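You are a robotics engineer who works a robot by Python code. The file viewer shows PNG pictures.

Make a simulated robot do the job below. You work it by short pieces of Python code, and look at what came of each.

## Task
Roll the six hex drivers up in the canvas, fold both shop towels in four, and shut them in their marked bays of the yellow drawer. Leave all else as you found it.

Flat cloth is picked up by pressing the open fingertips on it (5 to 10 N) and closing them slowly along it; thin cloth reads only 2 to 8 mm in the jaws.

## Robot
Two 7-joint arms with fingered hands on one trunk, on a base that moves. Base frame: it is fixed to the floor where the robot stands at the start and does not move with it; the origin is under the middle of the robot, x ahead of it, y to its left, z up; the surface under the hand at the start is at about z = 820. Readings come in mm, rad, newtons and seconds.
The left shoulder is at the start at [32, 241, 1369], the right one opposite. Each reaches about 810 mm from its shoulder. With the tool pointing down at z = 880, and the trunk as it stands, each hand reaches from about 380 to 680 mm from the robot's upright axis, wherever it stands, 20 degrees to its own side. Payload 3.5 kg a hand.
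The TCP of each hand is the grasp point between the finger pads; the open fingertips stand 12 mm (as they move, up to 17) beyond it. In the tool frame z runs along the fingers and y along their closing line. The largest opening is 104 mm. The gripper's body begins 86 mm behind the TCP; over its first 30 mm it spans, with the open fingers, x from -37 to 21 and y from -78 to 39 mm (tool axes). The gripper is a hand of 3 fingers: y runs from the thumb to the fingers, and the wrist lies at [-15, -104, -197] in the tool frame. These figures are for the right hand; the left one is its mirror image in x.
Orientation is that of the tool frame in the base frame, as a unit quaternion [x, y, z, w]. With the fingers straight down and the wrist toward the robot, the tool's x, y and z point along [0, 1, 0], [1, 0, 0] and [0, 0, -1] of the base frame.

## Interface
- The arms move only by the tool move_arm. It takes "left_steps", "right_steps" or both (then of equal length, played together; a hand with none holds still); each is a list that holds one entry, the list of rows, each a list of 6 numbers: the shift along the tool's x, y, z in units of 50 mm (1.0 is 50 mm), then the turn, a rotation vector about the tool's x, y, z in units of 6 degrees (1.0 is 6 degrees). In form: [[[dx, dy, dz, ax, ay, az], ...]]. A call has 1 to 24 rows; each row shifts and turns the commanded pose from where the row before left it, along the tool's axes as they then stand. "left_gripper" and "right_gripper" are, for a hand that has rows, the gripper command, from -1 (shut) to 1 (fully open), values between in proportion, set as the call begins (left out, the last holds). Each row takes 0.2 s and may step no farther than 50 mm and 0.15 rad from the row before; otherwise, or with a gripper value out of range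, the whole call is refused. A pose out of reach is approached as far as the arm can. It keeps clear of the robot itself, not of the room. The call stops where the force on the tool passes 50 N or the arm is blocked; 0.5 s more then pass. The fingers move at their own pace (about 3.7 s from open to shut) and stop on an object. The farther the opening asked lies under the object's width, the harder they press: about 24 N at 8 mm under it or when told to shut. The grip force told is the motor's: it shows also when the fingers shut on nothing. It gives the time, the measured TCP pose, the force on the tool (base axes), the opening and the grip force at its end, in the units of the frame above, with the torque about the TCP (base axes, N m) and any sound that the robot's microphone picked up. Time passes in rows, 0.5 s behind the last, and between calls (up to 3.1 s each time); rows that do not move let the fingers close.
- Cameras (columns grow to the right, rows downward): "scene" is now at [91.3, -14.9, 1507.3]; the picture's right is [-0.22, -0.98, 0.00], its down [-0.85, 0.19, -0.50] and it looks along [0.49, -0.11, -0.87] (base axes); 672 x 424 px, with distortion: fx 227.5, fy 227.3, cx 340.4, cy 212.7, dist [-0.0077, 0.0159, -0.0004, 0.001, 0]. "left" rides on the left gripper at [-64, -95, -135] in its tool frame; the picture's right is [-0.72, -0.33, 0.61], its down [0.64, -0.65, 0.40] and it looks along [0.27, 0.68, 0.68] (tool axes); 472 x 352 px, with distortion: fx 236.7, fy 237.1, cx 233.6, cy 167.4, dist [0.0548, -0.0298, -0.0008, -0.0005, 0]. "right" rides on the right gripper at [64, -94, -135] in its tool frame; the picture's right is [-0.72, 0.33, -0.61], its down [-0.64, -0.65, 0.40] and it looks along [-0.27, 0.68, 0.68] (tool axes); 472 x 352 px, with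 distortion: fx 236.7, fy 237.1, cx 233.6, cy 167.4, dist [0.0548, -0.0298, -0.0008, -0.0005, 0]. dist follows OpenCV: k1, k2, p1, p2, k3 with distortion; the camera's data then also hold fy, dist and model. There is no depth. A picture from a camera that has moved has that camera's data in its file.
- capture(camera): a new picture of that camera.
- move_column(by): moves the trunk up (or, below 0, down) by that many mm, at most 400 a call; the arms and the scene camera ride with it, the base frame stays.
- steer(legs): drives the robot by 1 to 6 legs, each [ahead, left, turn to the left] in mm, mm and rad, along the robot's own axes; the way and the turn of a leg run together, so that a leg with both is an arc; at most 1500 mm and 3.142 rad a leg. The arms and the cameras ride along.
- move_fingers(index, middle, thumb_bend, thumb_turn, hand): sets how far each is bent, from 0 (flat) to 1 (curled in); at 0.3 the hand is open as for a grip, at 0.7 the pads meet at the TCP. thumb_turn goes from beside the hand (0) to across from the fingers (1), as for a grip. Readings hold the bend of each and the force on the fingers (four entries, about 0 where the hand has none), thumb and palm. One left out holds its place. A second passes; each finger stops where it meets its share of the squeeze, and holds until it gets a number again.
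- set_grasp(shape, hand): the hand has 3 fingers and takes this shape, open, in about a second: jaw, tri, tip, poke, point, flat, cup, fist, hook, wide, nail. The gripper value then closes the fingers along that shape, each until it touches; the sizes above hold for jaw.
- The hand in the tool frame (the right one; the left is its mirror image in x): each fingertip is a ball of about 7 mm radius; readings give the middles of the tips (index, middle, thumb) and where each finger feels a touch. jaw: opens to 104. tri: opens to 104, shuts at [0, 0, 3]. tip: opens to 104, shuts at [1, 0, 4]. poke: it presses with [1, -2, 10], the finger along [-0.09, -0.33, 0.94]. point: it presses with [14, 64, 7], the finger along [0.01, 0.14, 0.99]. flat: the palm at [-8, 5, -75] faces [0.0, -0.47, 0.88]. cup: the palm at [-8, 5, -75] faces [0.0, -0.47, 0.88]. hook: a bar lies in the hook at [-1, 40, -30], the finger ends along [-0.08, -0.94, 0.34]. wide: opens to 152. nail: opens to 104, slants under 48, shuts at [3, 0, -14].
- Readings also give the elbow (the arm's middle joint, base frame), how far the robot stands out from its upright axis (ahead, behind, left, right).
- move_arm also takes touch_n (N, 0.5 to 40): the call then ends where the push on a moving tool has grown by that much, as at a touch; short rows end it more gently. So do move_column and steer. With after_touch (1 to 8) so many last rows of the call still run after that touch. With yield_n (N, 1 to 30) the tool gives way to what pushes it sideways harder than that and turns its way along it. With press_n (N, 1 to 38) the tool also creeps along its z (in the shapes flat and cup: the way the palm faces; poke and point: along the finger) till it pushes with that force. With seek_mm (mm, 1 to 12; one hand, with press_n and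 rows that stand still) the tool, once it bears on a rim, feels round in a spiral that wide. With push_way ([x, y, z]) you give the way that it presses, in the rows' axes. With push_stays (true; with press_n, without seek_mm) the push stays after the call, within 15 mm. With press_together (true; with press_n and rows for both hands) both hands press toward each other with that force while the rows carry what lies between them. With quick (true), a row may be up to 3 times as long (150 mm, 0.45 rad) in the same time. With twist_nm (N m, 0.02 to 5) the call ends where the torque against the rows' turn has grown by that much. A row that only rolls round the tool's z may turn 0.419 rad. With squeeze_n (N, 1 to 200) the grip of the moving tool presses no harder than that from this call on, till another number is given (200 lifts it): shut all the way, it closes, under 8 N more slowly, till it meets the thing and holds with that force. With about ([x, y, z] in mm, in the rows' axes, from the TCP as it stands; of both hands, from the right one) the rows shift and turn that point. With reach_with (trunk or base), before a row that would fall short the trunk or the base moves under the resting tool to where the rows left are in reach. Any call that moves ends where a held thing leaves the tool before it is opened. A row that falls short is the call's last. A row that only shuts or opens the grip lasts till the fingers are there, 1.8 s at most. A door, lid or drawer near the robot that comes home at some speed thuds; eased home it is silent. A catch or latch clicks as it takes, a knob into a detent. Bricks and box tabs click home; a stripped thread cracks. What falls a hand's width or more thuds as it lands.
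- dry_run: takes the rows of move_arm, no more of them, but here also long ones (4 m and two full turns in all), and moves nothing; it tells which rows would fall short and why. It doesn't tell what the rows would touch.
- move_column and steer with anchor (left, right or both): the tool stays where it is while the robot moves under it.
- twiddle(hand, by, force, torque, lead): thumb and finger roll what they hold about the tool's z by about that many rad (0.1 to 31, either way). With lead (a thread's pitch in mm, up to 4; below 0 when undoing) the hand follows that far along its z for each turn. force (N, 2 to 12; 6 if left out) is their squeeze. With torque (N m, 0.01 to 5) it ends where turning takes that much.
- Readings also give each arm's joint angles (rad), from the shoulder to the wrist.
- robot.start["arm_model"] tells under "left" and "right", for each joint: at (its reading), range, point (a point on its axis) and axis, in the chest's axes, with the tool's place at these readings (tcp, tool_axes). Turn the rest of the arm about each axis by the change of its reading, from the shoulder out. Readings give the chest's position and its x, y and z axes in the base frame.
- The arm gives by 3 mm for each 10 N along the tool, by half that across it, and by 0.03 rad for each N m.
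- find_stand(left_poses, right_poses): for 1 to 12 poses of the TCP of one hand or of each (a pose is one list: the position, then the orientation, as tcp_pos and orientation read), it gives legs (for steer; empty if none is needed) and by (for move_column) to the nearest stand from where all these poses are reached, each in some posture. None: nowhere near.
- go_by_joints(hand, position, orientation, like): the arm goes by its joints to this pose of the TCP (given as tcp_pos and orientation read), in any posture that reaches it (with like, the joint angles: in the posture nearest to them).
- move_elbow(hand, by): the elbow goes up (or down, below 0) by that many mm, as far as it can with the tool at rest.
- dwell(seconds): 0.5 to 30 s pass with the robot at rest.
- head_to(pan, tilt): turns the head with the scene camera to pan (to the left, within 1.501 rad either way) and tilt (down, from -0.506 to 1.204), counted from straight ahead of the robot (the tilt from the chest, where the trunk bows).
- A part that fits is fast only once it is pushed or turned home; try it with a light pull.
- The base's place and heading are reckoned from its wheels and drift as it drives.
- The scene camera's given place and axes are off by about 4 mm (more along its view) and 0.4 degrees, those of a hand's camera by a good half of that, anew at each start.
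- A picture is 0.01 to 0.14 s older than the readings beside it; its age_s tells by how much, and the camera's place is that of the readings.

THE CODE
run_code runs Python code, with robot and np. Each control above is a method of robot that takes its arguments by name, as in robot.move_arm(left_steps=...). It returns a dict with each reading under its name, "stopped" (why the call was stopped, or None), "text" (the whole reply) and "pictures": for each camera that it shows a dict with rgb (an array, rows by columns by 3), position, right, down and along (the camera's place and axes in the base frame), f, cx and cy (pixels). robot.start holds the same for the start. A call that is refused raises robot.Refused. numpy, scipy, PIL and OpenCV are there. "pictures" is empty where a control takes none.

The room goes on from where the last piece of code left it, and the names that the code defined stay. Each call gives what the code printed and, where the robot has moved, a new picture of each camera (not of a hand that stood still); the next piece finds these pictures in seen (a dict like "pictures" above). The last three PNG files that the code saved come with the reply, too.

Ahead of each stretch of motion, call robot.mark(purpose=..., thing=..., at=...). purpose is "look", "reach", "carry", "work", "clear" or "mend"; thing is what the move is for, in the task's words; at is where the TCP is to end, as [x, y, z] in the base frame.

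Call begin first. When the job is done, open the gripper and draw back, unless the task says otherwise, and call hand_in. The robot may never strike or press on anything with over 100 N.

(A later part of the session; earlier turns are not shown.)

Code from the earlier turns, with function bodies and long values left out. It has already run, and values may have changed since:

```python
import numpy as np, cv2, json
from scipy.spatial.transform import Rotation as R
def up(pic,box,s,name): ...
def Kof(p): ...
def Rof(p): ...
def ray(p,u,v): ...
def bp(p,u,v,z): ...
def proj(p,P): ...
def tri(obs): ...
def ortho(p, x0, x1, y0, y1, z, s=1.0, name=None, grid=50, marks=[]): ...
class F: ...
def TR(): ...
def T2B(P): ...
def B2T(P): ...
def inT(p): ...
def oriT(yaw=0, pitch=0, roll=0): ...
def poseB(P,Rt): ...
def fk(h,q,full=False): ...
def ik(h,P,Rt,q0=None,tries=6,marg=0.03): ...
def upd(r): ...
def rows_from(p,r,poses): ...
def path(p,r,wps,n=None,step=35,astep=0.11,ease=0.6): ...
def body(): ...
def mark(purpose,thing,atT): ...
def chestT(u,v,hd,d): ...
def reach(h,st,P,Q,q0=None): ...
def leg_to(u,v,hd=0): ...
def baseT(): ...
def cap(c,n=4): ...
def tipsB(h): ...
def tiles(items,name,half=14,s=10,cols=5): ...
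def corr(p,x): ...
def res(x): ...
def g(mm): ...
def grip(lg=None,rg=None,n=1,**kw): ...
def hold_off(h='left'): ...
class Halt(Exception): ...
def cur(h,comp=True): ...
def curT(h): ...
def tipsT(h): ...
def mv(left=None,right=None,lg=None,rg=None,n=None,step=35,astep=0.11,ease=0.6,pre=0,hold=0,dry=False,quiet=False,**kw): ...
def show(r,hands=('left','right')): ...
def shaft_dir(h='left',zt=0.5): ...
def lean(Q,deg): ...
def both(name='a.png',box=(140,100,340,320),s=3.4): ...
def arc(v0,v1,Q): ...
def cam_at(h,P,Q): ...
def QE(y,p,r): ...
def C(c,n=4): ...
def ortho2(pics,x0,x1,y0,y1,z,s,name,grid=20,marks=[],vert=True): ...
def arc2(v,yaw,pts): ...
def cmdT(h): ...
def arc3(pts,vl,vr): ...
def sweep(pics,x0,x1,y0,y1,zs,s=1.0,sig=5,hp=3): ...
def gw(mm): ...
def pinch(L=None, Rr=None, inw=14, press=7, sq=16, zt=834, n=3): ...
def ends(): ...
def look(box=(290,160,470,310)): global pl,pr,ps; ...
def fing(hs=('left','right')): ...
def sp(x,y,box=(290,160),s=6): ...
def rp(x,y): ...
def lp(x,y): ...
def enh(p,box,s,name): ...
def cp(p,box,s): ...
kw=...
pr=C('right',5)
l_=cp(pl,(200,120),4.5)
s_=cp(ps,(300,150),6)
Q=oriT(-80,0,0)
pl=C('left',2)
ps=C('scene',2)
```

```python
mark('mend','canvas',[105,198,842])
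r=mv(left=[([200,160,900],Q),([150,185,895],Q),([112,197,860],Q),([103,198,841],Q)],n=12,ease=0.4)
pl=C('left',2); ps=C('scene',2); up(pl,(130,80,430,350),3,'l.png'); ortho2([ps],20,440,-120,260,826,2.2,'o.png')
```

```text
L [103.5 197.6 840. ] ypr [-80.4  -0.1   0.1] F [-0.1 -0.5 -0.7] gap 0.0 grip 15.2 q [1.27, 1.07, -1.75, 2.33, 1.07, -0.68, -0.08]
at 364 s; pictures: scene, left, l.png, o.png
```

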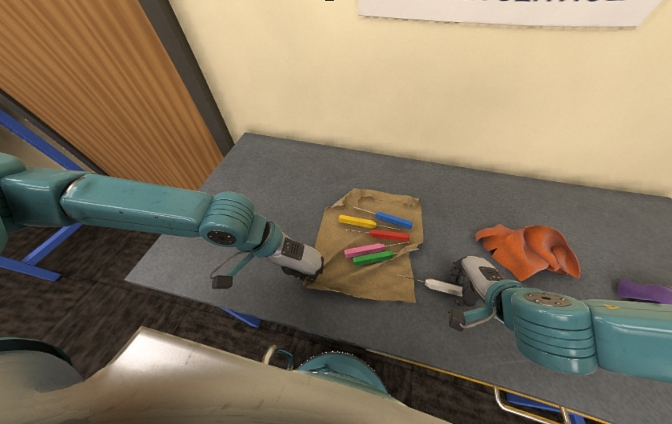

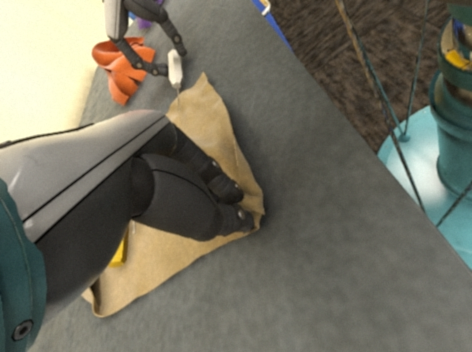

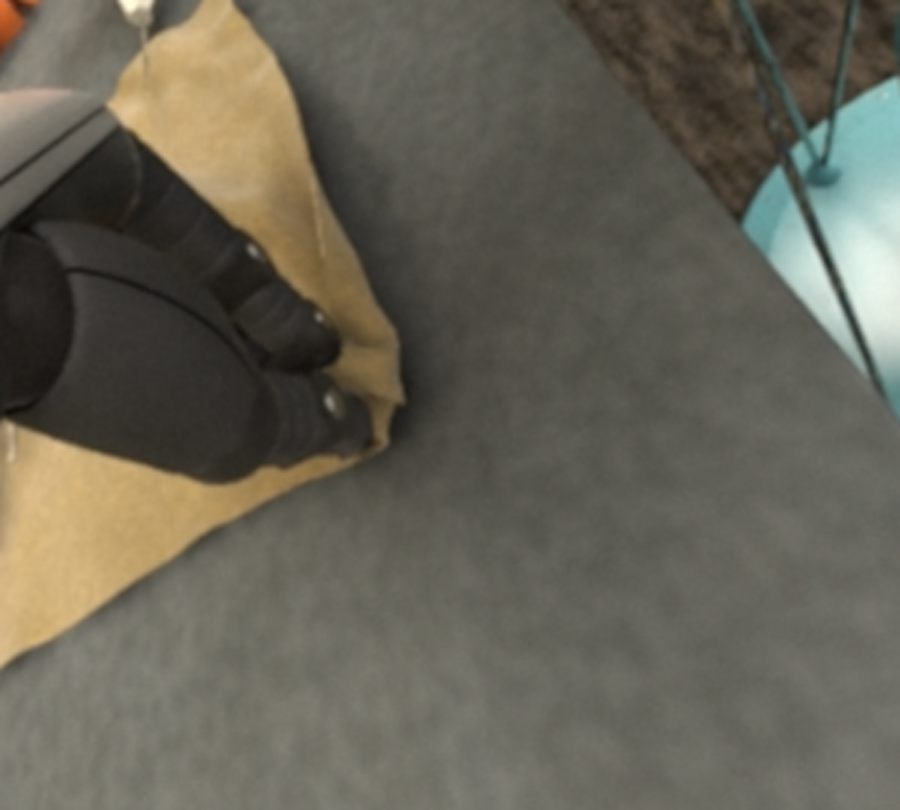

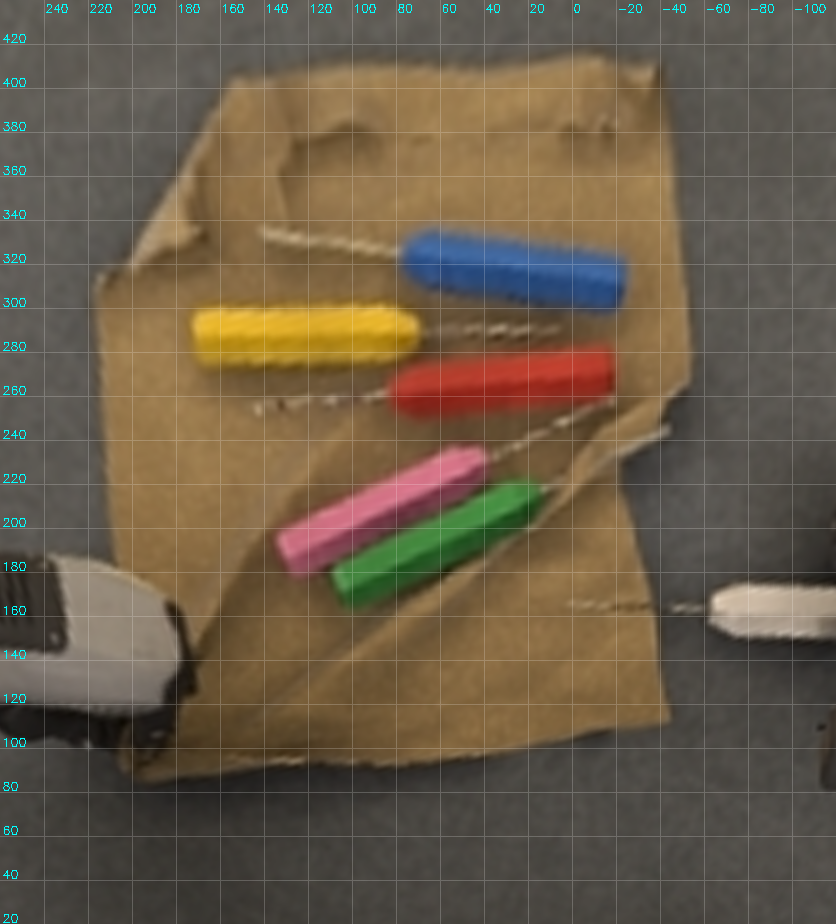

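```python
r=mv(left=[([104,198,841],Q)],n=1,lg=g(32),ease=0,quiet=True)
mark('mend','pink hex driver',[190,117,865])
Q=oriT(26,0,0)
kw=dict(left=[([108,198,872],oriT(-76,0,0)),([160,160,890],oriT(-25,0,0)),([191,118,868],Q)])
mv(**kw,dry=True)
r=mv(**kw,n=17,astep=0.13,ease=0.4)
pl=C('left',3); ortho2([pl],120,330,-70,210,833,4,'o.png',grid=10)
```

```text
19 rows every row is in reach
left fingertips at the last pose, as now bent (base frame): [[793.0, -77.0, 864.0], [792.0, -60.0, 863.0], [750.0, -73.0, 865.0]]
L [190.8 117.3 868.2] ypr [26.3  0.2 -0.3] F [-1.2  0.3  0.2] gap 32.8 grip 0.1 q [1.25, 0.28, -1.64, 2.08, 0.56, -2.01, 2.14]
at 369 s; pictures: scene, left, o.png
```

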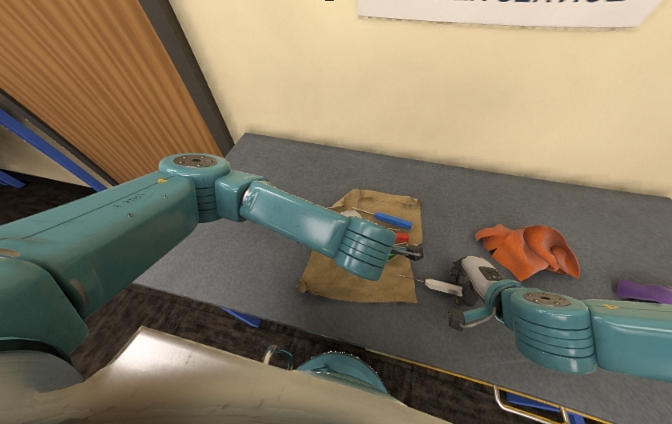

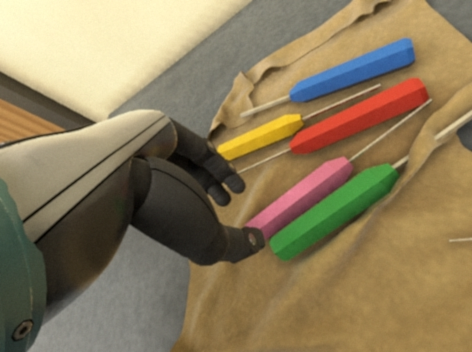

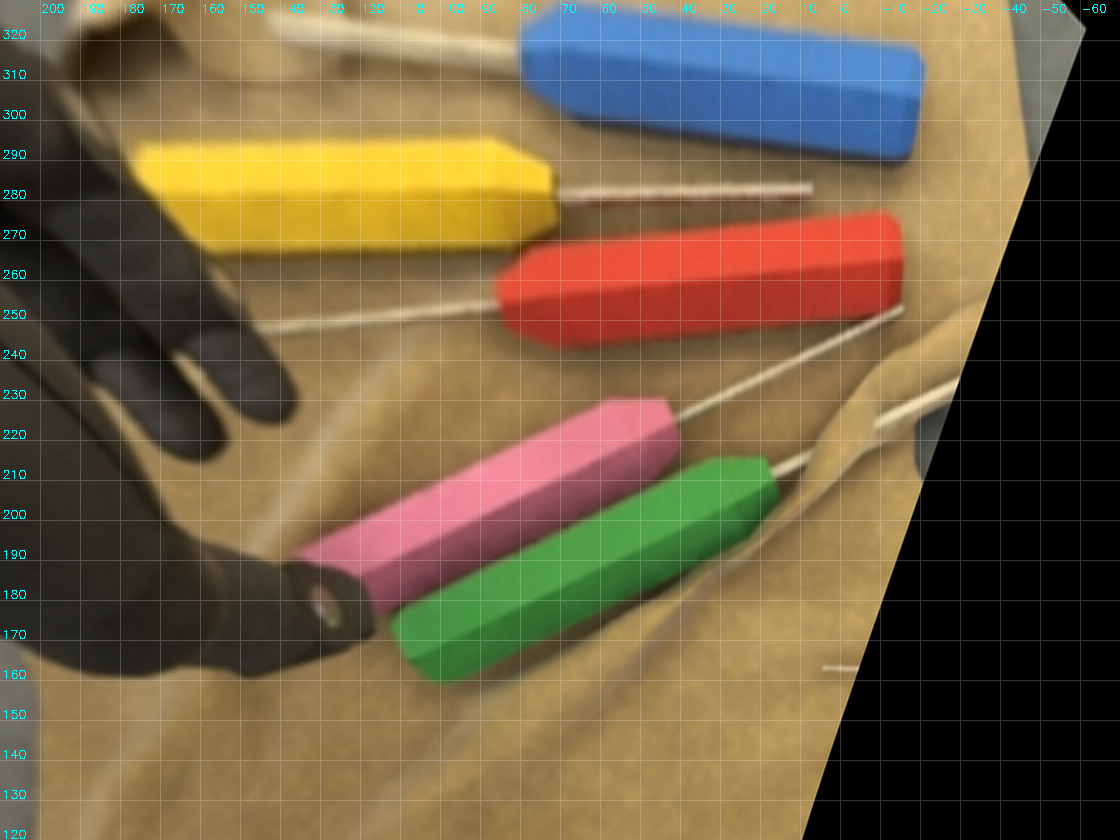

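```python
a=np.array([-0.438,0.899,0]); F=np.array([225,41,0.])
P0=F+a*95; P0[2]=836; P1=F+a*84; P1[2]=835.5
r=mv(left=[(P0+[0,0,14],Q),(P0,Q),(P1,Q)],n=7,ease=0.2,lg=g(27),quiet=True)
r=grip(lg=-1,n=2,squeeze_n=16); fing(['left'])
mark('mend','pink hex driver',[228,157,836])
Q2=oriT(2,0,0)
r=mv(left=[(P1+a*14+[2,0,4],oriT(23,0,0)),([210,148,840],oriT(11,0,0)),([227,157,836],Q2)],n=9,ease=0.4); fing(['left'])
pl=C('left',3); ortho2([pl],120,330,-70,210,833,4,'o.png',grid=10)
```

```text
L [188.3 116.5 836.3] ypr [25.6 -0.   0.2] F [-0.3  0.7  0.6] gap 18.9 grip 16.2 q [1.31, 0.26, -1.79, 2.03, 0.59, -1.9, 2.23]
left bend [0.64, 0.63, 0.62, 1.0] ff [9.1, 4.5, 0.1, 0.0, 12.1, 0.0] tips [[-6.7, 16.0, 3.3], [11.6, 16.6, 4.3], [0.2, -17.9, 1.6]] touch [[-6.2, 10.9, 5.2], [11.0, 11.3, 5.0], [-0.5, -12.1, 4.6]]
L [227.1 157.3 836.3] ypr [ 2.1 -0.1  0.1] F [-1.2 -0.4  2.7] gap 18.7 grip 10.7 q [1.44, 0.53, -1.9, 2.12, 0.48, -1.46, 1.85]
left bend [0.64, 0.64, 0.62, 1.0] ff [4.9, 2.9, 0.0, 0.0, 7.9, 0.0] tips [[-5.9, 15.4, 3.7], [11.5, 14.3, 3.8], [-0.1, -17.8, 2.5]] touch [[-6.3, 10.2, 4.2], [11.4, 10.1, 5.1], [-0.6, -12.6, 5.3]]
at 375 s; pictures: scene, left, o.png
```

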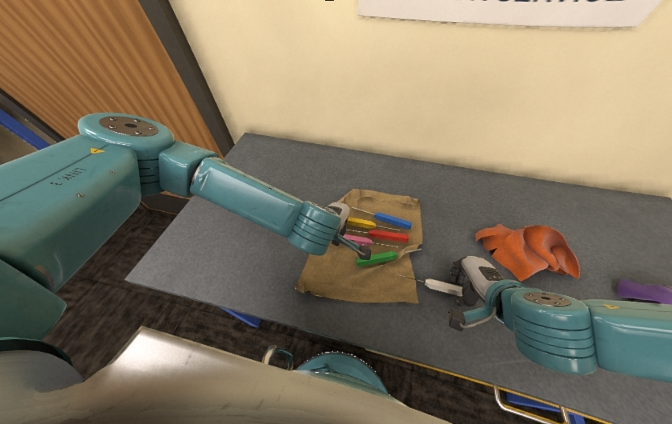

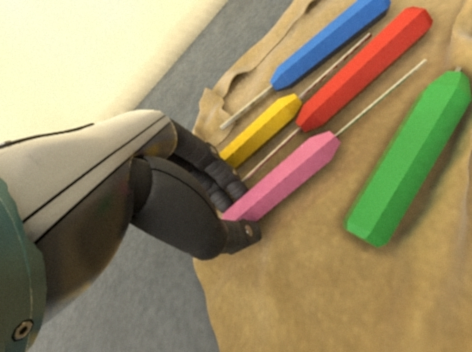

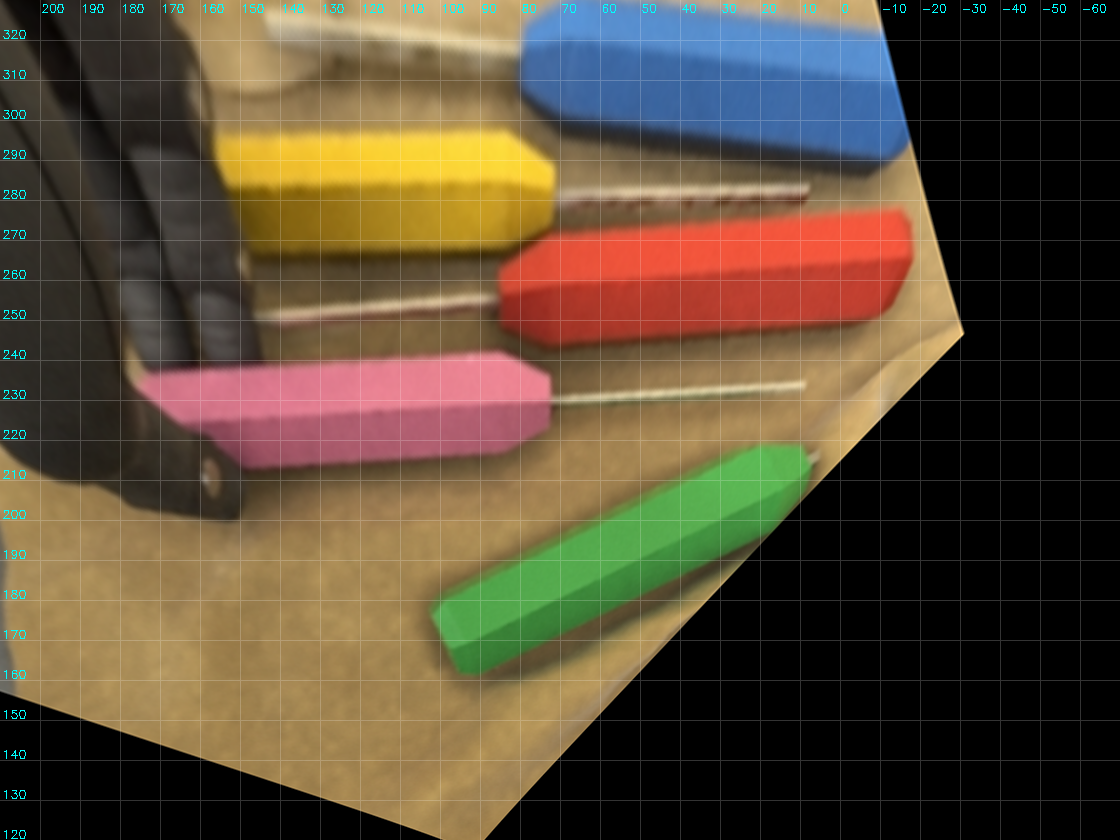

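```python
r=mv(left=[([227,157,837],Q2)],n=1,lg=g(28),ease=0,quiet=True)
Q=oriT(26.5,0,0); a=np.array([-0.447,0.894,0]); P=np.array([185,68,835.5])
mark('mend','green hex driver',list(P))
r=mv(left=[([226,155,860],Q2),([203,105,868],oriT(18,0,0)),(P+[0,0,22],Q),(P,Q)],n=11,ease=0.4,quiet=True)
r=grip(lg=-1,n=2,squeeze_n=16); fing(['left'])
mark('mend','green hex driver',[173,141,836])
Q2=oriT(1,0,0)
r=mv(left=[(P+a*20+[0,0,4],Q),(P+a*48+[0,0,6],oriT(23,0,0)),([168,130,841],oriT(10,0,0)),([173,141,836],Q2)],n=11,ease=0.4); fing(['left'])
pl=C('left',3); pr=C('right',3); ortho2([pl,pr],80,330,-170,210,833,2.5,'o.png',grid=20)
```

```text
L [185.3  67.9 836.4] ypr [26.3  0.1 -0.2] F [-1.  -0.1  1.9] gap 18.3 grip 16.4 q [1.36, 0.08, -1.83, 1.9, 0.68, -1.87, 2.32]
left bend [0.64, 0.64, 0.62, 1.0] ff [8.6, 5.2, 0.0, 0.1, 12.6, 0.0] tips [[-6.0, 14.6, 3.8], [11.7, 16.0, 4.2], [0.2, -16.7, 2.9]] touch [[-5.8, 10.1, 4.3], [10.2, 10.8, 4.8], [0.2, -13.4, 4.9]]
L [172.5 140.5 837.4] ypr [ 1.2 -0.1 -0.1] F [-0.7 -1.8  1.3] gap 17.2 grip 4.1 q [1.5, 0.42, -2.04, 2.25, 0.47, -1.57, 2.06]
left bend [0.64, 0.64, 0.63, 1.0] ff [3.8, 2.7, 0.0, 0.0, 6.5, 0.0] tips [[-6.0, 14.6, 3.8], [11.5, 14.9, 4.3], [-0.8, -18.2, 3.3]] touch [[-5.9, 11.7, 6.9], [10.7, 9.8, 6.6], [-1.5, -13.7, 5.5]]
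at 382 s; pictures: scene, left, o.png
```

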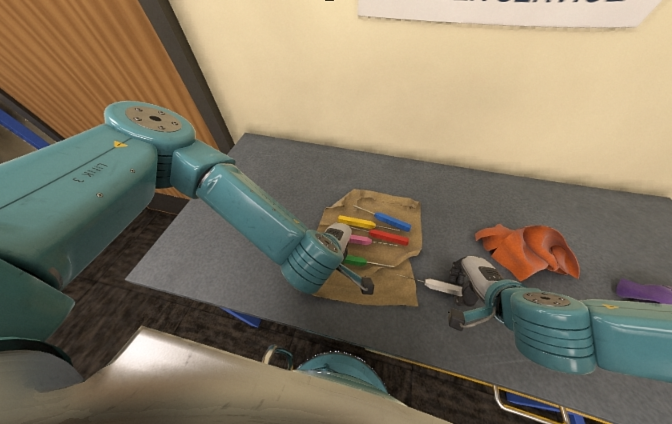

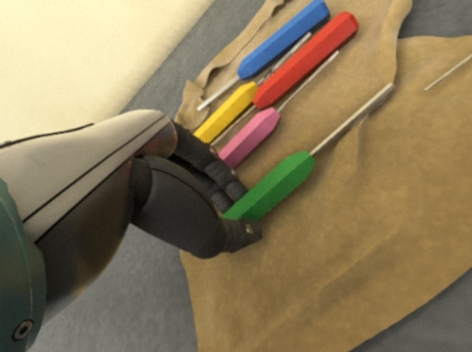

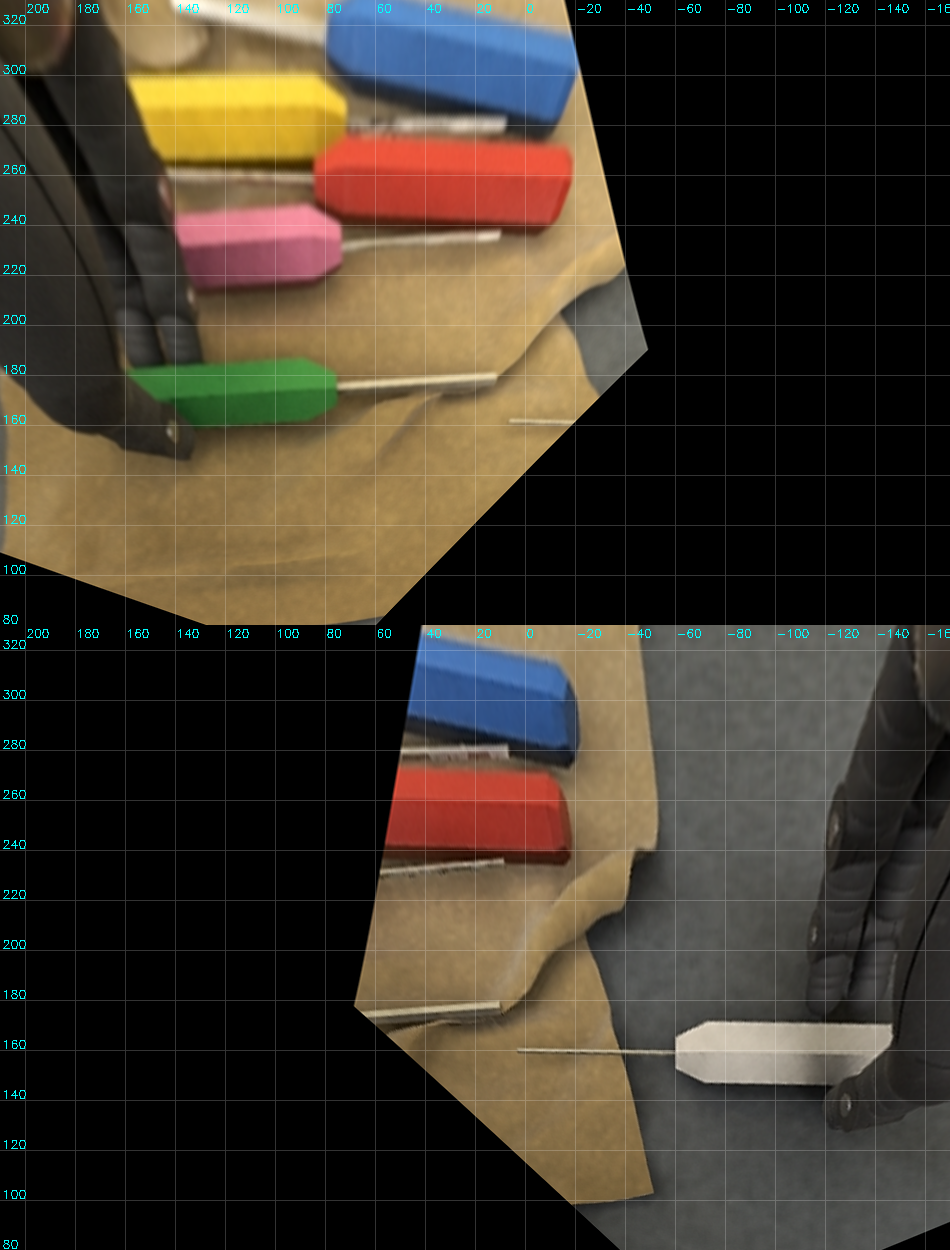

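```python
r=mv(left=[([173,141,838],Q2)],n=1,lg=g(28),ease=0,quiet=True)
QC=oriT(75,0.5,0)
mark('mend','canvas',[116,-14,833])
kw=dict(left=[([175,143,868],Q2),([215,200,905],oriT(-15,0,0)),([250,235,915],oriT(-20,0,0))],right=[([160,-124,868],oriT(4,0,0)),([135,-70,885],oriT(45,0,0)),([117,-14,855],QC),([116,-14,836],QC)])
mv(**kw,dry=True)
r=mv(**kw,n=15,astep=0.13,ease=0.4,quiet=True)
r=mv(right=[],n=2,press_n=4,quiet=True)
P=cmdT('right')
r=mv(right=[(P+[-30,-8,0],QC)],n=5,ease=0.3,press_n=4)
look((290,160,470,330)); ortho2([ps],20,440,-180,260,826,2.2,'o.png')
```

```text
14 rows right hand would fall short: row 2, 4 (row 2: joint 4 at its end (1 is at the shoulder); short by 4.0 mm and 0.035 rad; another posture of the arm reaches the last pose; with reach_with the robot looks for a place from which the rows are in reach)
left fingertips at the last pose, as now bent (base frame): [[884.0, -6.0, 910.0], [895.0, 5.0, 910.0], [860.0, 23.0, 911.0]]
right fingertips at the last pose, as now bent (base frame): [[659.0, -140.0, 832.0], [672.0, -151.0, 833.0], [636.0, -178.0, 833.0]]
L [174.1 142.1 856.4] ypr [0.7 0.  0. ] F [-0.1  0.2 -0.7] gap 29.8 grip 0.0 q [1.53, 0.44, -2.0, 2.29, 0.52, -1.58, 2.03]
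R [ 161.4 -123.5  866.8] ypr [ 4.7 -0.  -0.2] F [-0.8  0.3 -0.2] gap 31.1 grip 0.1 q [1.6, 0.97, -2.12, 2.51, 0.34, -1.32, 1.75]
  > right hand out of reach, approached as far as the arm can: row 2 (row 2: joint 4 at its end (1 is at the shoulder); short by 5.0 mm and 0.035 rad)
Traceback (most recent call last):
  File "code120", line 7, in <module>
    r=mv(**kw,n=15,astep=0.13,ease=0.4,quiet=True)
  File "code24", line 24, in mv
    if short: raise Halt('short')
              ^^^^^^^^^^^^^^^^^^^
Halt: short
at 384 s; pictures: scene, right, left
```

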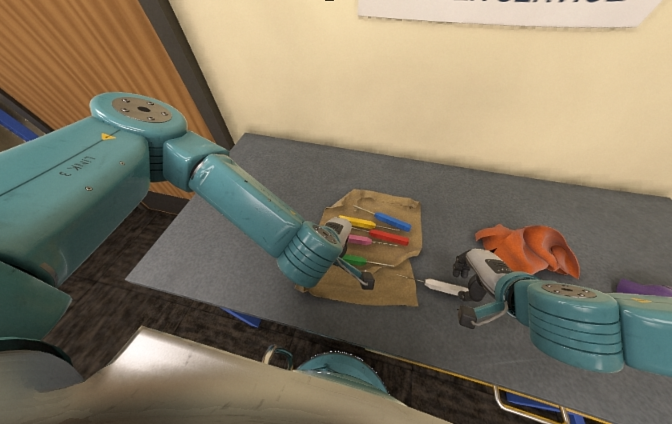

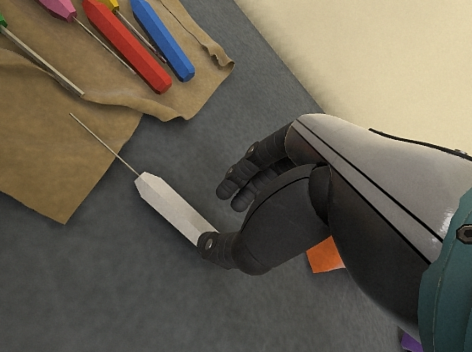

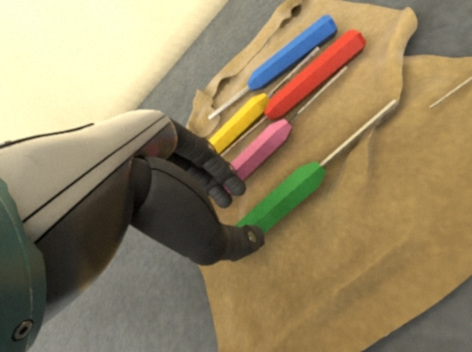

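```python
import io,contextlib
def ok(**kw):
    kw={k:v for k,v in kw.items() if k in('left','right','astep','step')}
    f=io.StringIO()
    with contextlib.redirect_stdout(f): r=mv(**kw,dry=True,n=min(24,max(len(path(*cur(h),[(T2B(a),TR()*b) for a,b in kw[h]],None,35,0.11,0.6)) for h in('left','right') if kw.get(h))+2),ease=0)
    if 'every row is in reach' not in r['text']:
        print(r['text'].split('\n')[0]); raise Halt('dry')
def go(**kw):
    ok(**kw); return mv(**kw)
r=go(left=[([178,146,872],Q2),([215,200,905],oriT(-15,0,0)),([250,235,915],oriT(-20,0,0))],right=[([150,-70,866],oriT(35,0,0)),([119,-16,858],QC),([116,-14,836],QC)],n=14,astep=0.13,ease=0.4,quiet=True)
r=mv(right=[],n=2,press_n=4,quiet=True)
P=cmdT('right')
r=mv(right=[(P+[-30,-8,0],QC)],n=5,ease=0.3,press_n=4)
look((290,160,470,330)); ortho2([ps],20,440,-180,260,826,2.2,'o.png')
```

```text
R [ 85.9 -21.8 831.9] ypr [75.   0.4 -0. ] F [0.1 0.6 4.4] gap 23.9 grip 1.5 q [1.61, 0.8, -2.22, 2.37, 0.52, -0.6, 0.72]
at 389 s; pictures: scene, right, left, a.png, s.png, o.png
```

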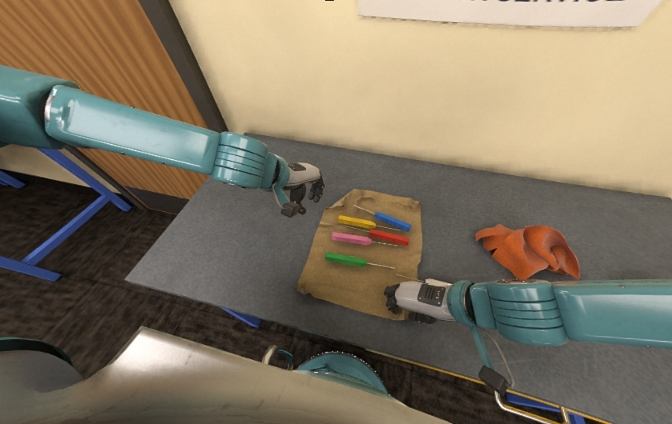

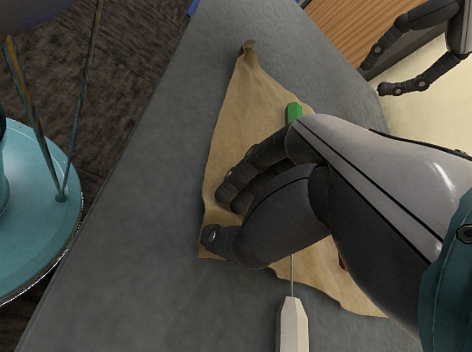

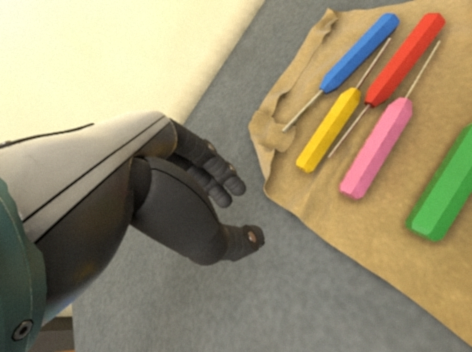

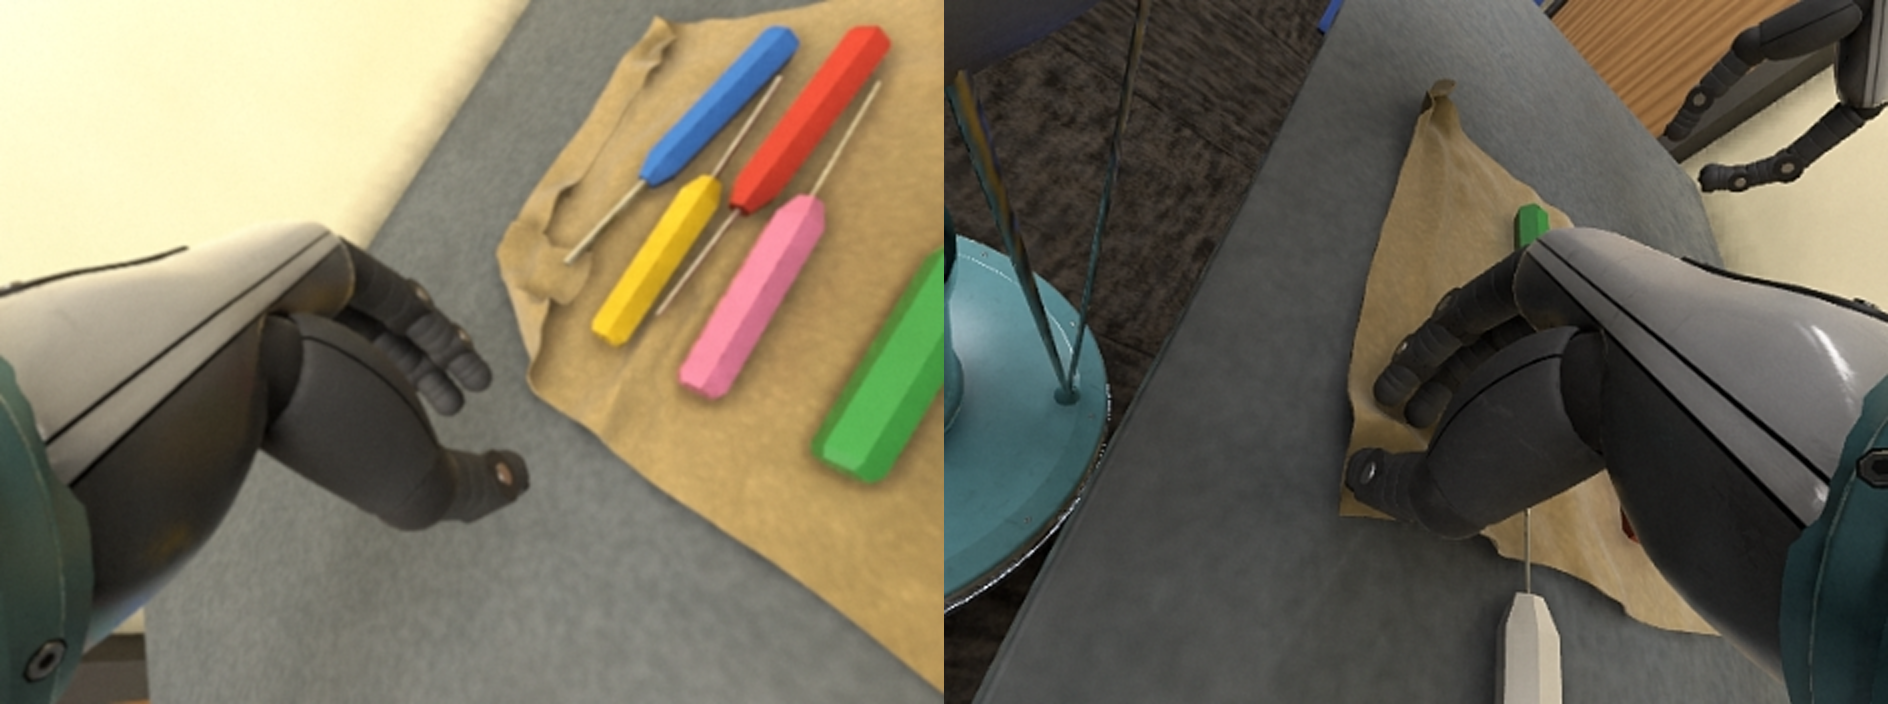

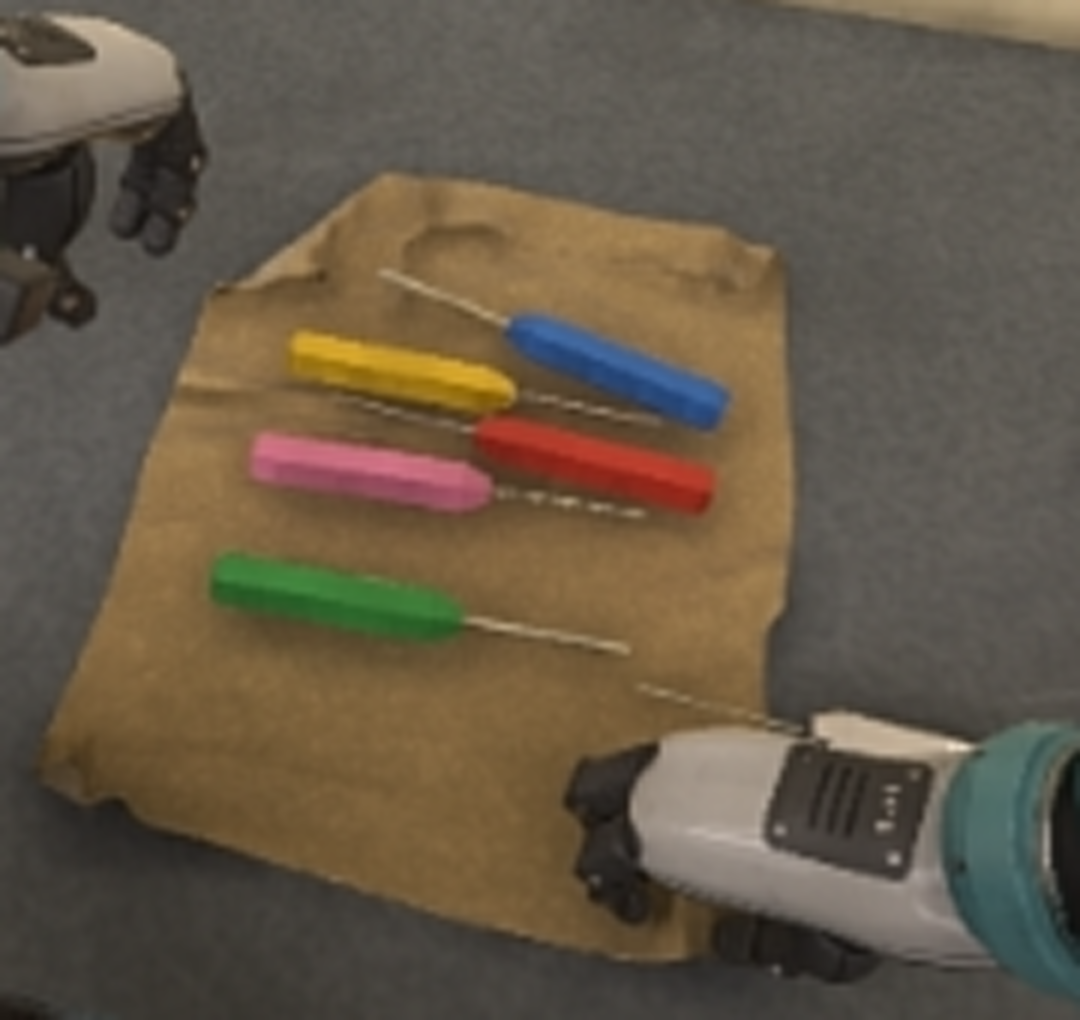

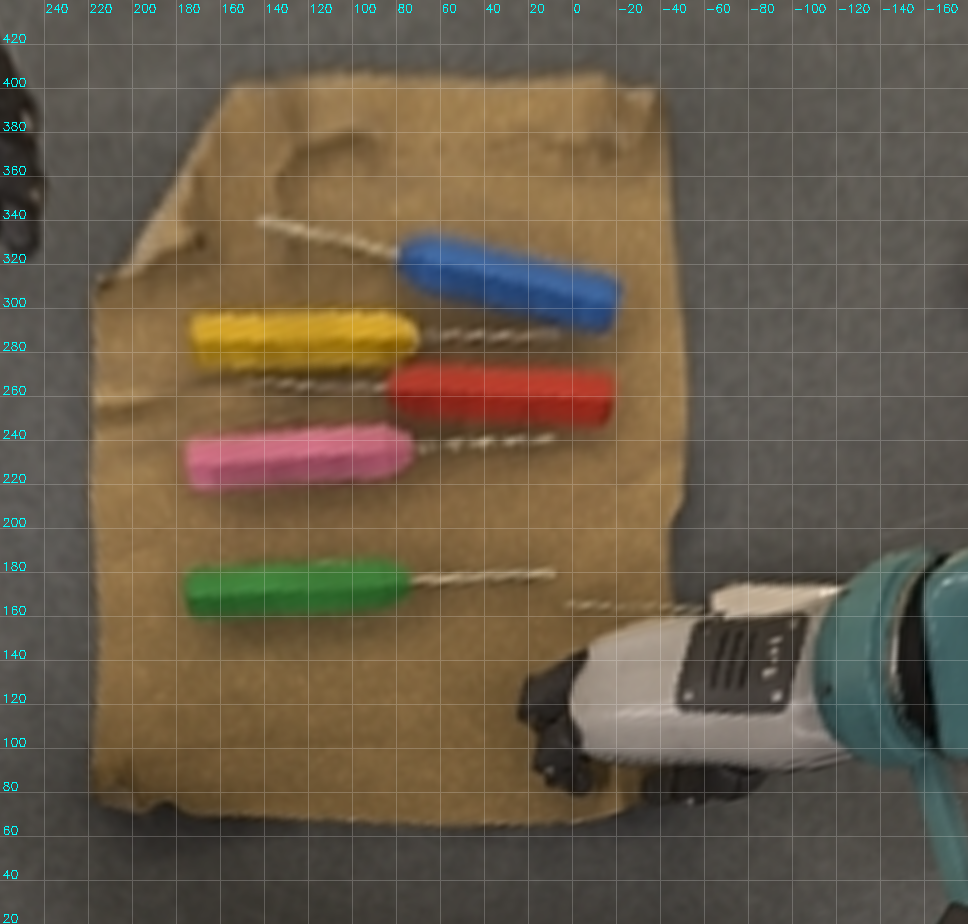

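```python
QW=oriT(0,0,0)
mark('mend','white hex driver',[160,-106,833.5])
r=go(right=[([90,-22,850],QC),([130,-60,862],oriT(40,0,0)),([160,-104,858],oriT(3,0,0)),([160,-106,833.5],QW)],n=14,astep=0.13,ease=0.4,rg=g(36))
pr=C('right',2); ortho2([pr],110,210,-190,20,831,5,'o.png',grid=10)
```

```text
R [ 159.4 -106.4  833.2] ypr [-0.2  0.2 -0.3] F [-0.  -0.1 -0.4] gap 34.4 grip 0.1 q [1.31, 0.88, -1.92, 2.42, 0.26, -1.46, 1.77]
at 393 s; pictures: scene, right, o.png
```

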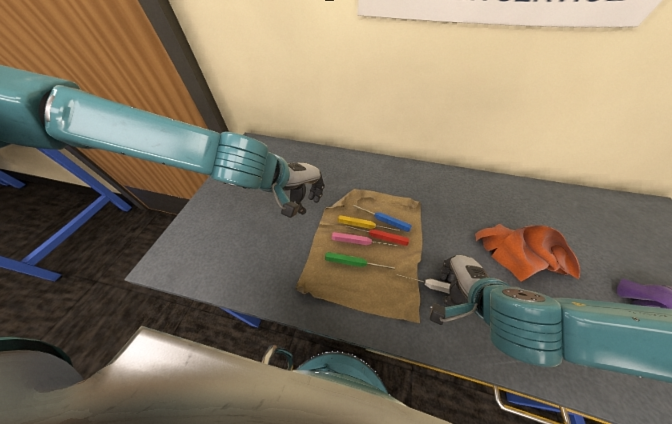

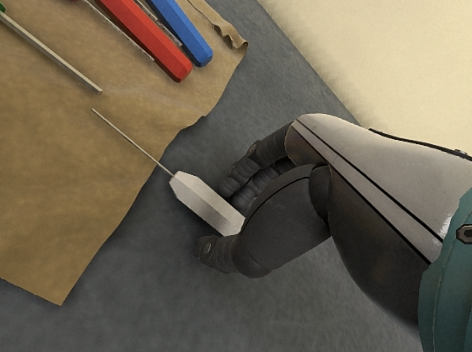

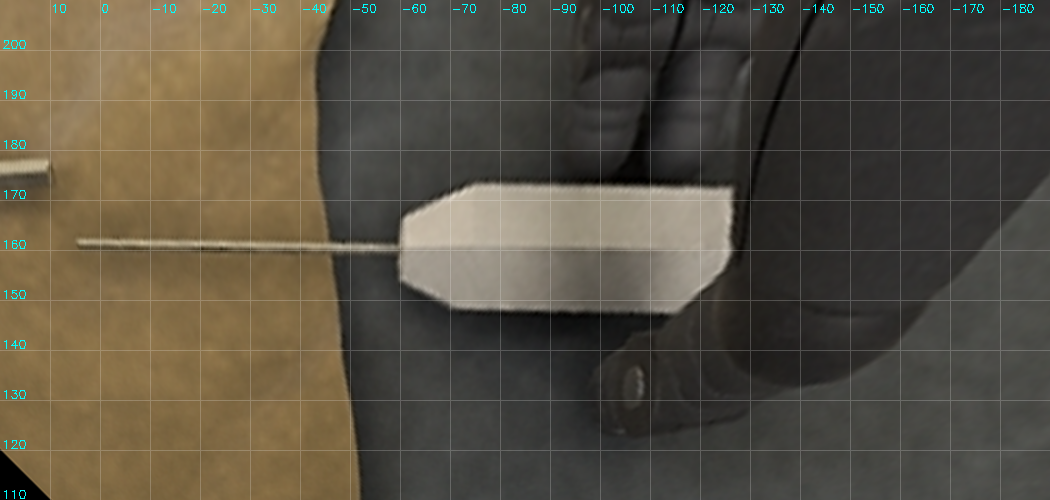

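```python
r=grip(rg=-1,n=2,squeeze_n=16); fing(['right'])
mark('mend','white hex driver',[204,36,835])
r=go(right=[([165,-104,850],QW),([198,-55,858],QW),([204,28,856],QW),([204,36,835.5],QW)],n=13,ease=0.4); fing(['right'])
pl=C('left',2); pr=C('right',2); ortho2([pl,pr],140,360,-70,230,833,2.8,'o.png',grid=20)
```

```text
R [ 159.2 -106.3  833.4] ypr [ 0.   0.2 -0.3] F [-1.  -0.2 -0.2] gap 18.3 grip 16.0 q [1.31, 0.88, -1.92, 2.43, 0.26, -1.46, 1.76]
right bend [0.64, 0.65, 0.62, 1.0] ff [8.1, 5.1, 0.1, 0.1, 13.3, 0.1] tips [[6.0, 14.6, 2.9], [-10.9, 14.2, 4.0], [0.9, -16.9, 3.3]] touch [[7.4, 11.4, 1.8], [-11.4, 10.7, 2.1], [-0.8, -11.8, 4.8]]
R [204.2  36.6 836.2] ypr [ 0.  -0.1 -0.2] F [-0.3  0.3 -0.1] gap 18.1 grip 16.1 q [1.32, 0.35, -1.8, 2.07, 0.45, -1.6, 1.82]
right bend [0.65, 0.65, 0.62, 1.0] ff [7.8, 5.3, 0.0, 0.0, 13.0, 0.0] tips [[6.0, 14.6, 2.9], [-10.9, 14.2, 4.0], [0.9, -16.9, 3.3]] touch [[7.6, 10.9, 2.7], [-10.8, 9.4, 2.7], [0.4, -12.1, 4.6]]
at 398 s; pictures: scene, right, o.png
```

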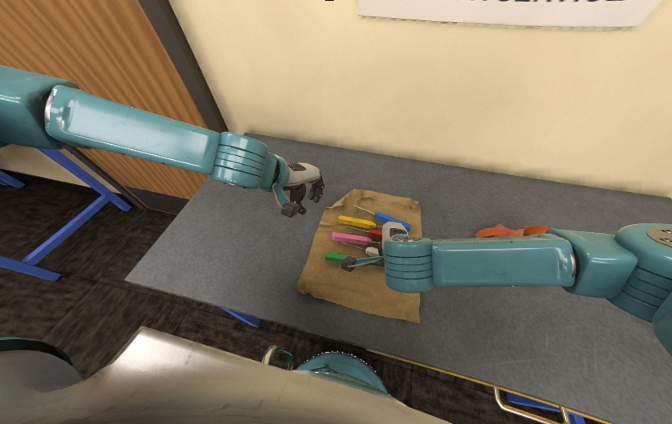

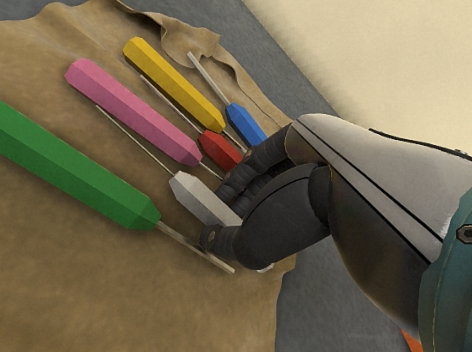

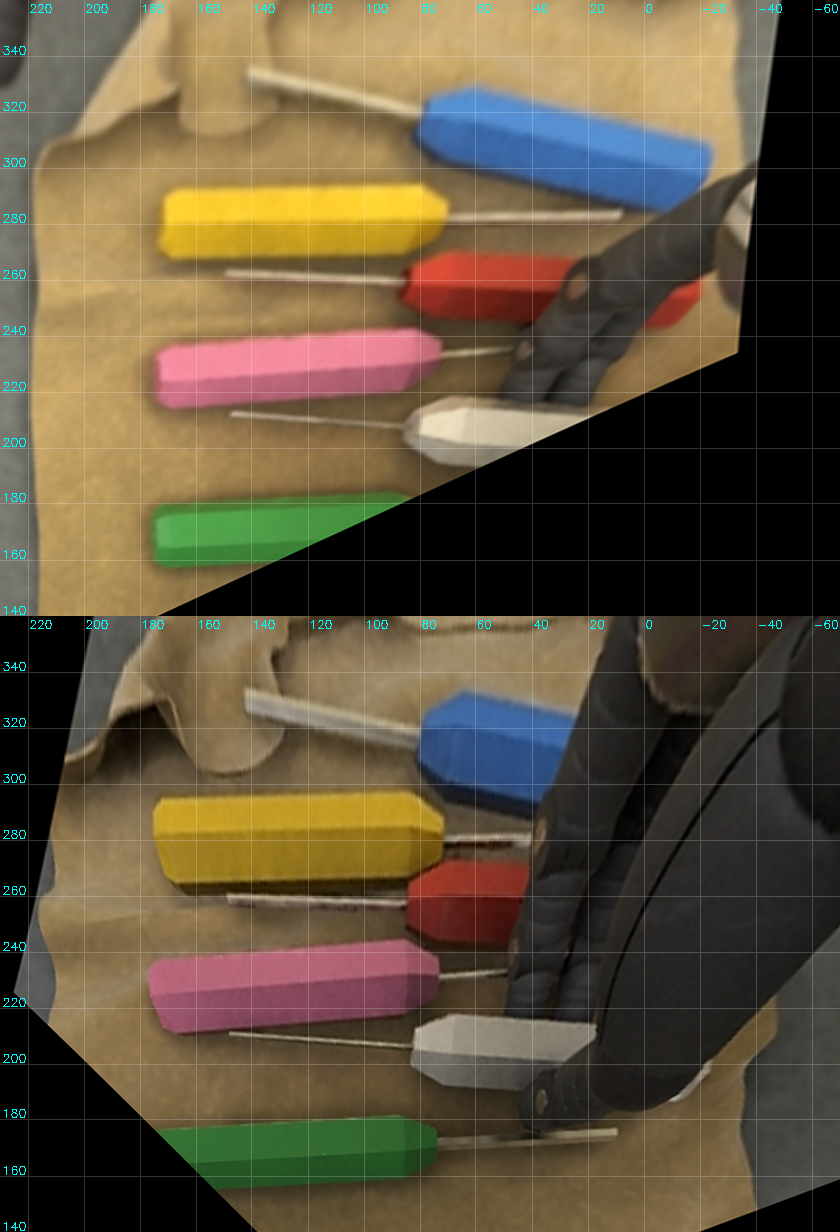

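```python
r=mv(right=[([204,36,836],QW)],n=1,rg=g(26),ease=0,quiet=True)
mark('mend','hex drivers',[270,60,885])
def oL(p,l=18,y=-2): return oriT(y,p,0)*R.from_euler('y',-l,degrees=True)
def oR(p,l=10,y=2): return oriT(y,p,0)*R.from_euler('y',l,degrees=True)
print(oL(0).apply([0,0,-100]),oR(0).apply([0,0,-100]))
```

```text
[ 1.1 30.9 95.1] [  0.6 -17.4  98.5]
at 398 s; pictures: scene, right
```

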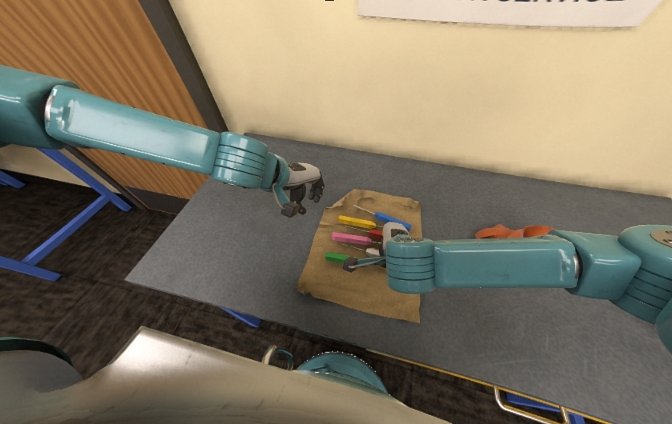

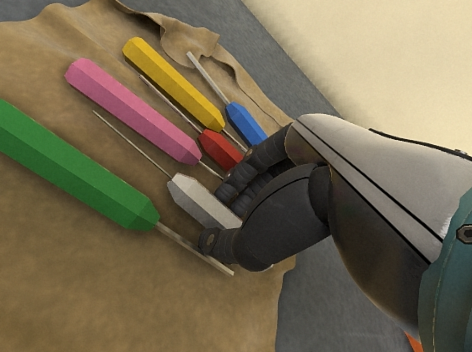

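```python
r=go(right=[([205,35,862],QW),([235,15,882],oR(5,6))],left=[([262,170,905],oL(5,12,-8))],n=6,ease=0.4,quiet=True)
upd(robot.set_grasp(shape='wide',hand='left')); upd(robot.set_grasp(shape='wide',hand='right'))
r=go(left=[([272,112,872],oL(11))],right=[([262,12,872],oR(11))],n=6,lg=gw(132),rg=gw(132),ease=0.4)
fing(); print(tipsT('left'),tipsT('right'))
look((290,130,470,310))
```

```text
L [271.3 111.2 872.3] ypr [ -2.1  11.  -18.4] F [-1.7  0.1  1.8] gap 130.4 grip 0.0 q [1.62, 0.56, -1.9, 1.91, 0.87, -0.93, 1.73]
R [262.4  12.1 871.7] ypr [ 1.8 11.1  9.7] F [-0.5 -0.3  0.2] gap 129.8 grip 0.0 q [1.4, 0.55, -1.61, 1.93, 0.82, -1.26, 1.52]
left bend [0.31, 0.26, 0.04, 1.0] ff [0.0, 0.0, 0.1, 0.0, 0.0, 0.0] tips [[-5.6, 62.3, -2.4], [10.8, 67.2, -2.6], [-0.4, -63.2, -1.0]] touch [[-6.3, 11.3, 6.0], [11.2, 9.6, 6.1], [0.2, -12.5, 6.5]]
right bend [0.22, 0.22, 0.0, 1.0] ff [0.0, 0.0, 0.0, 0.0, 0.1, 0.0] tips [[6.0, 72.3, -5.1], [-11.0, 72.8, -4.4], [-0.2, -72.6, -6.1]] touch [[7.6, 10.9, 2.7], [-10.8, 9.4, 2.7], [0.4, -12.1, 4.6]]
[[333.  104.4 864.4]
 [337.5 119.8 858.6]
 [209.5 113.5 885.4]] [[334.3  19.5 863.7]
 [334.7   2.8 860.1]
 [192.4   8.6 891.5]]
at 404 s; pictures: scene, right, left, a.png, s.png
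```

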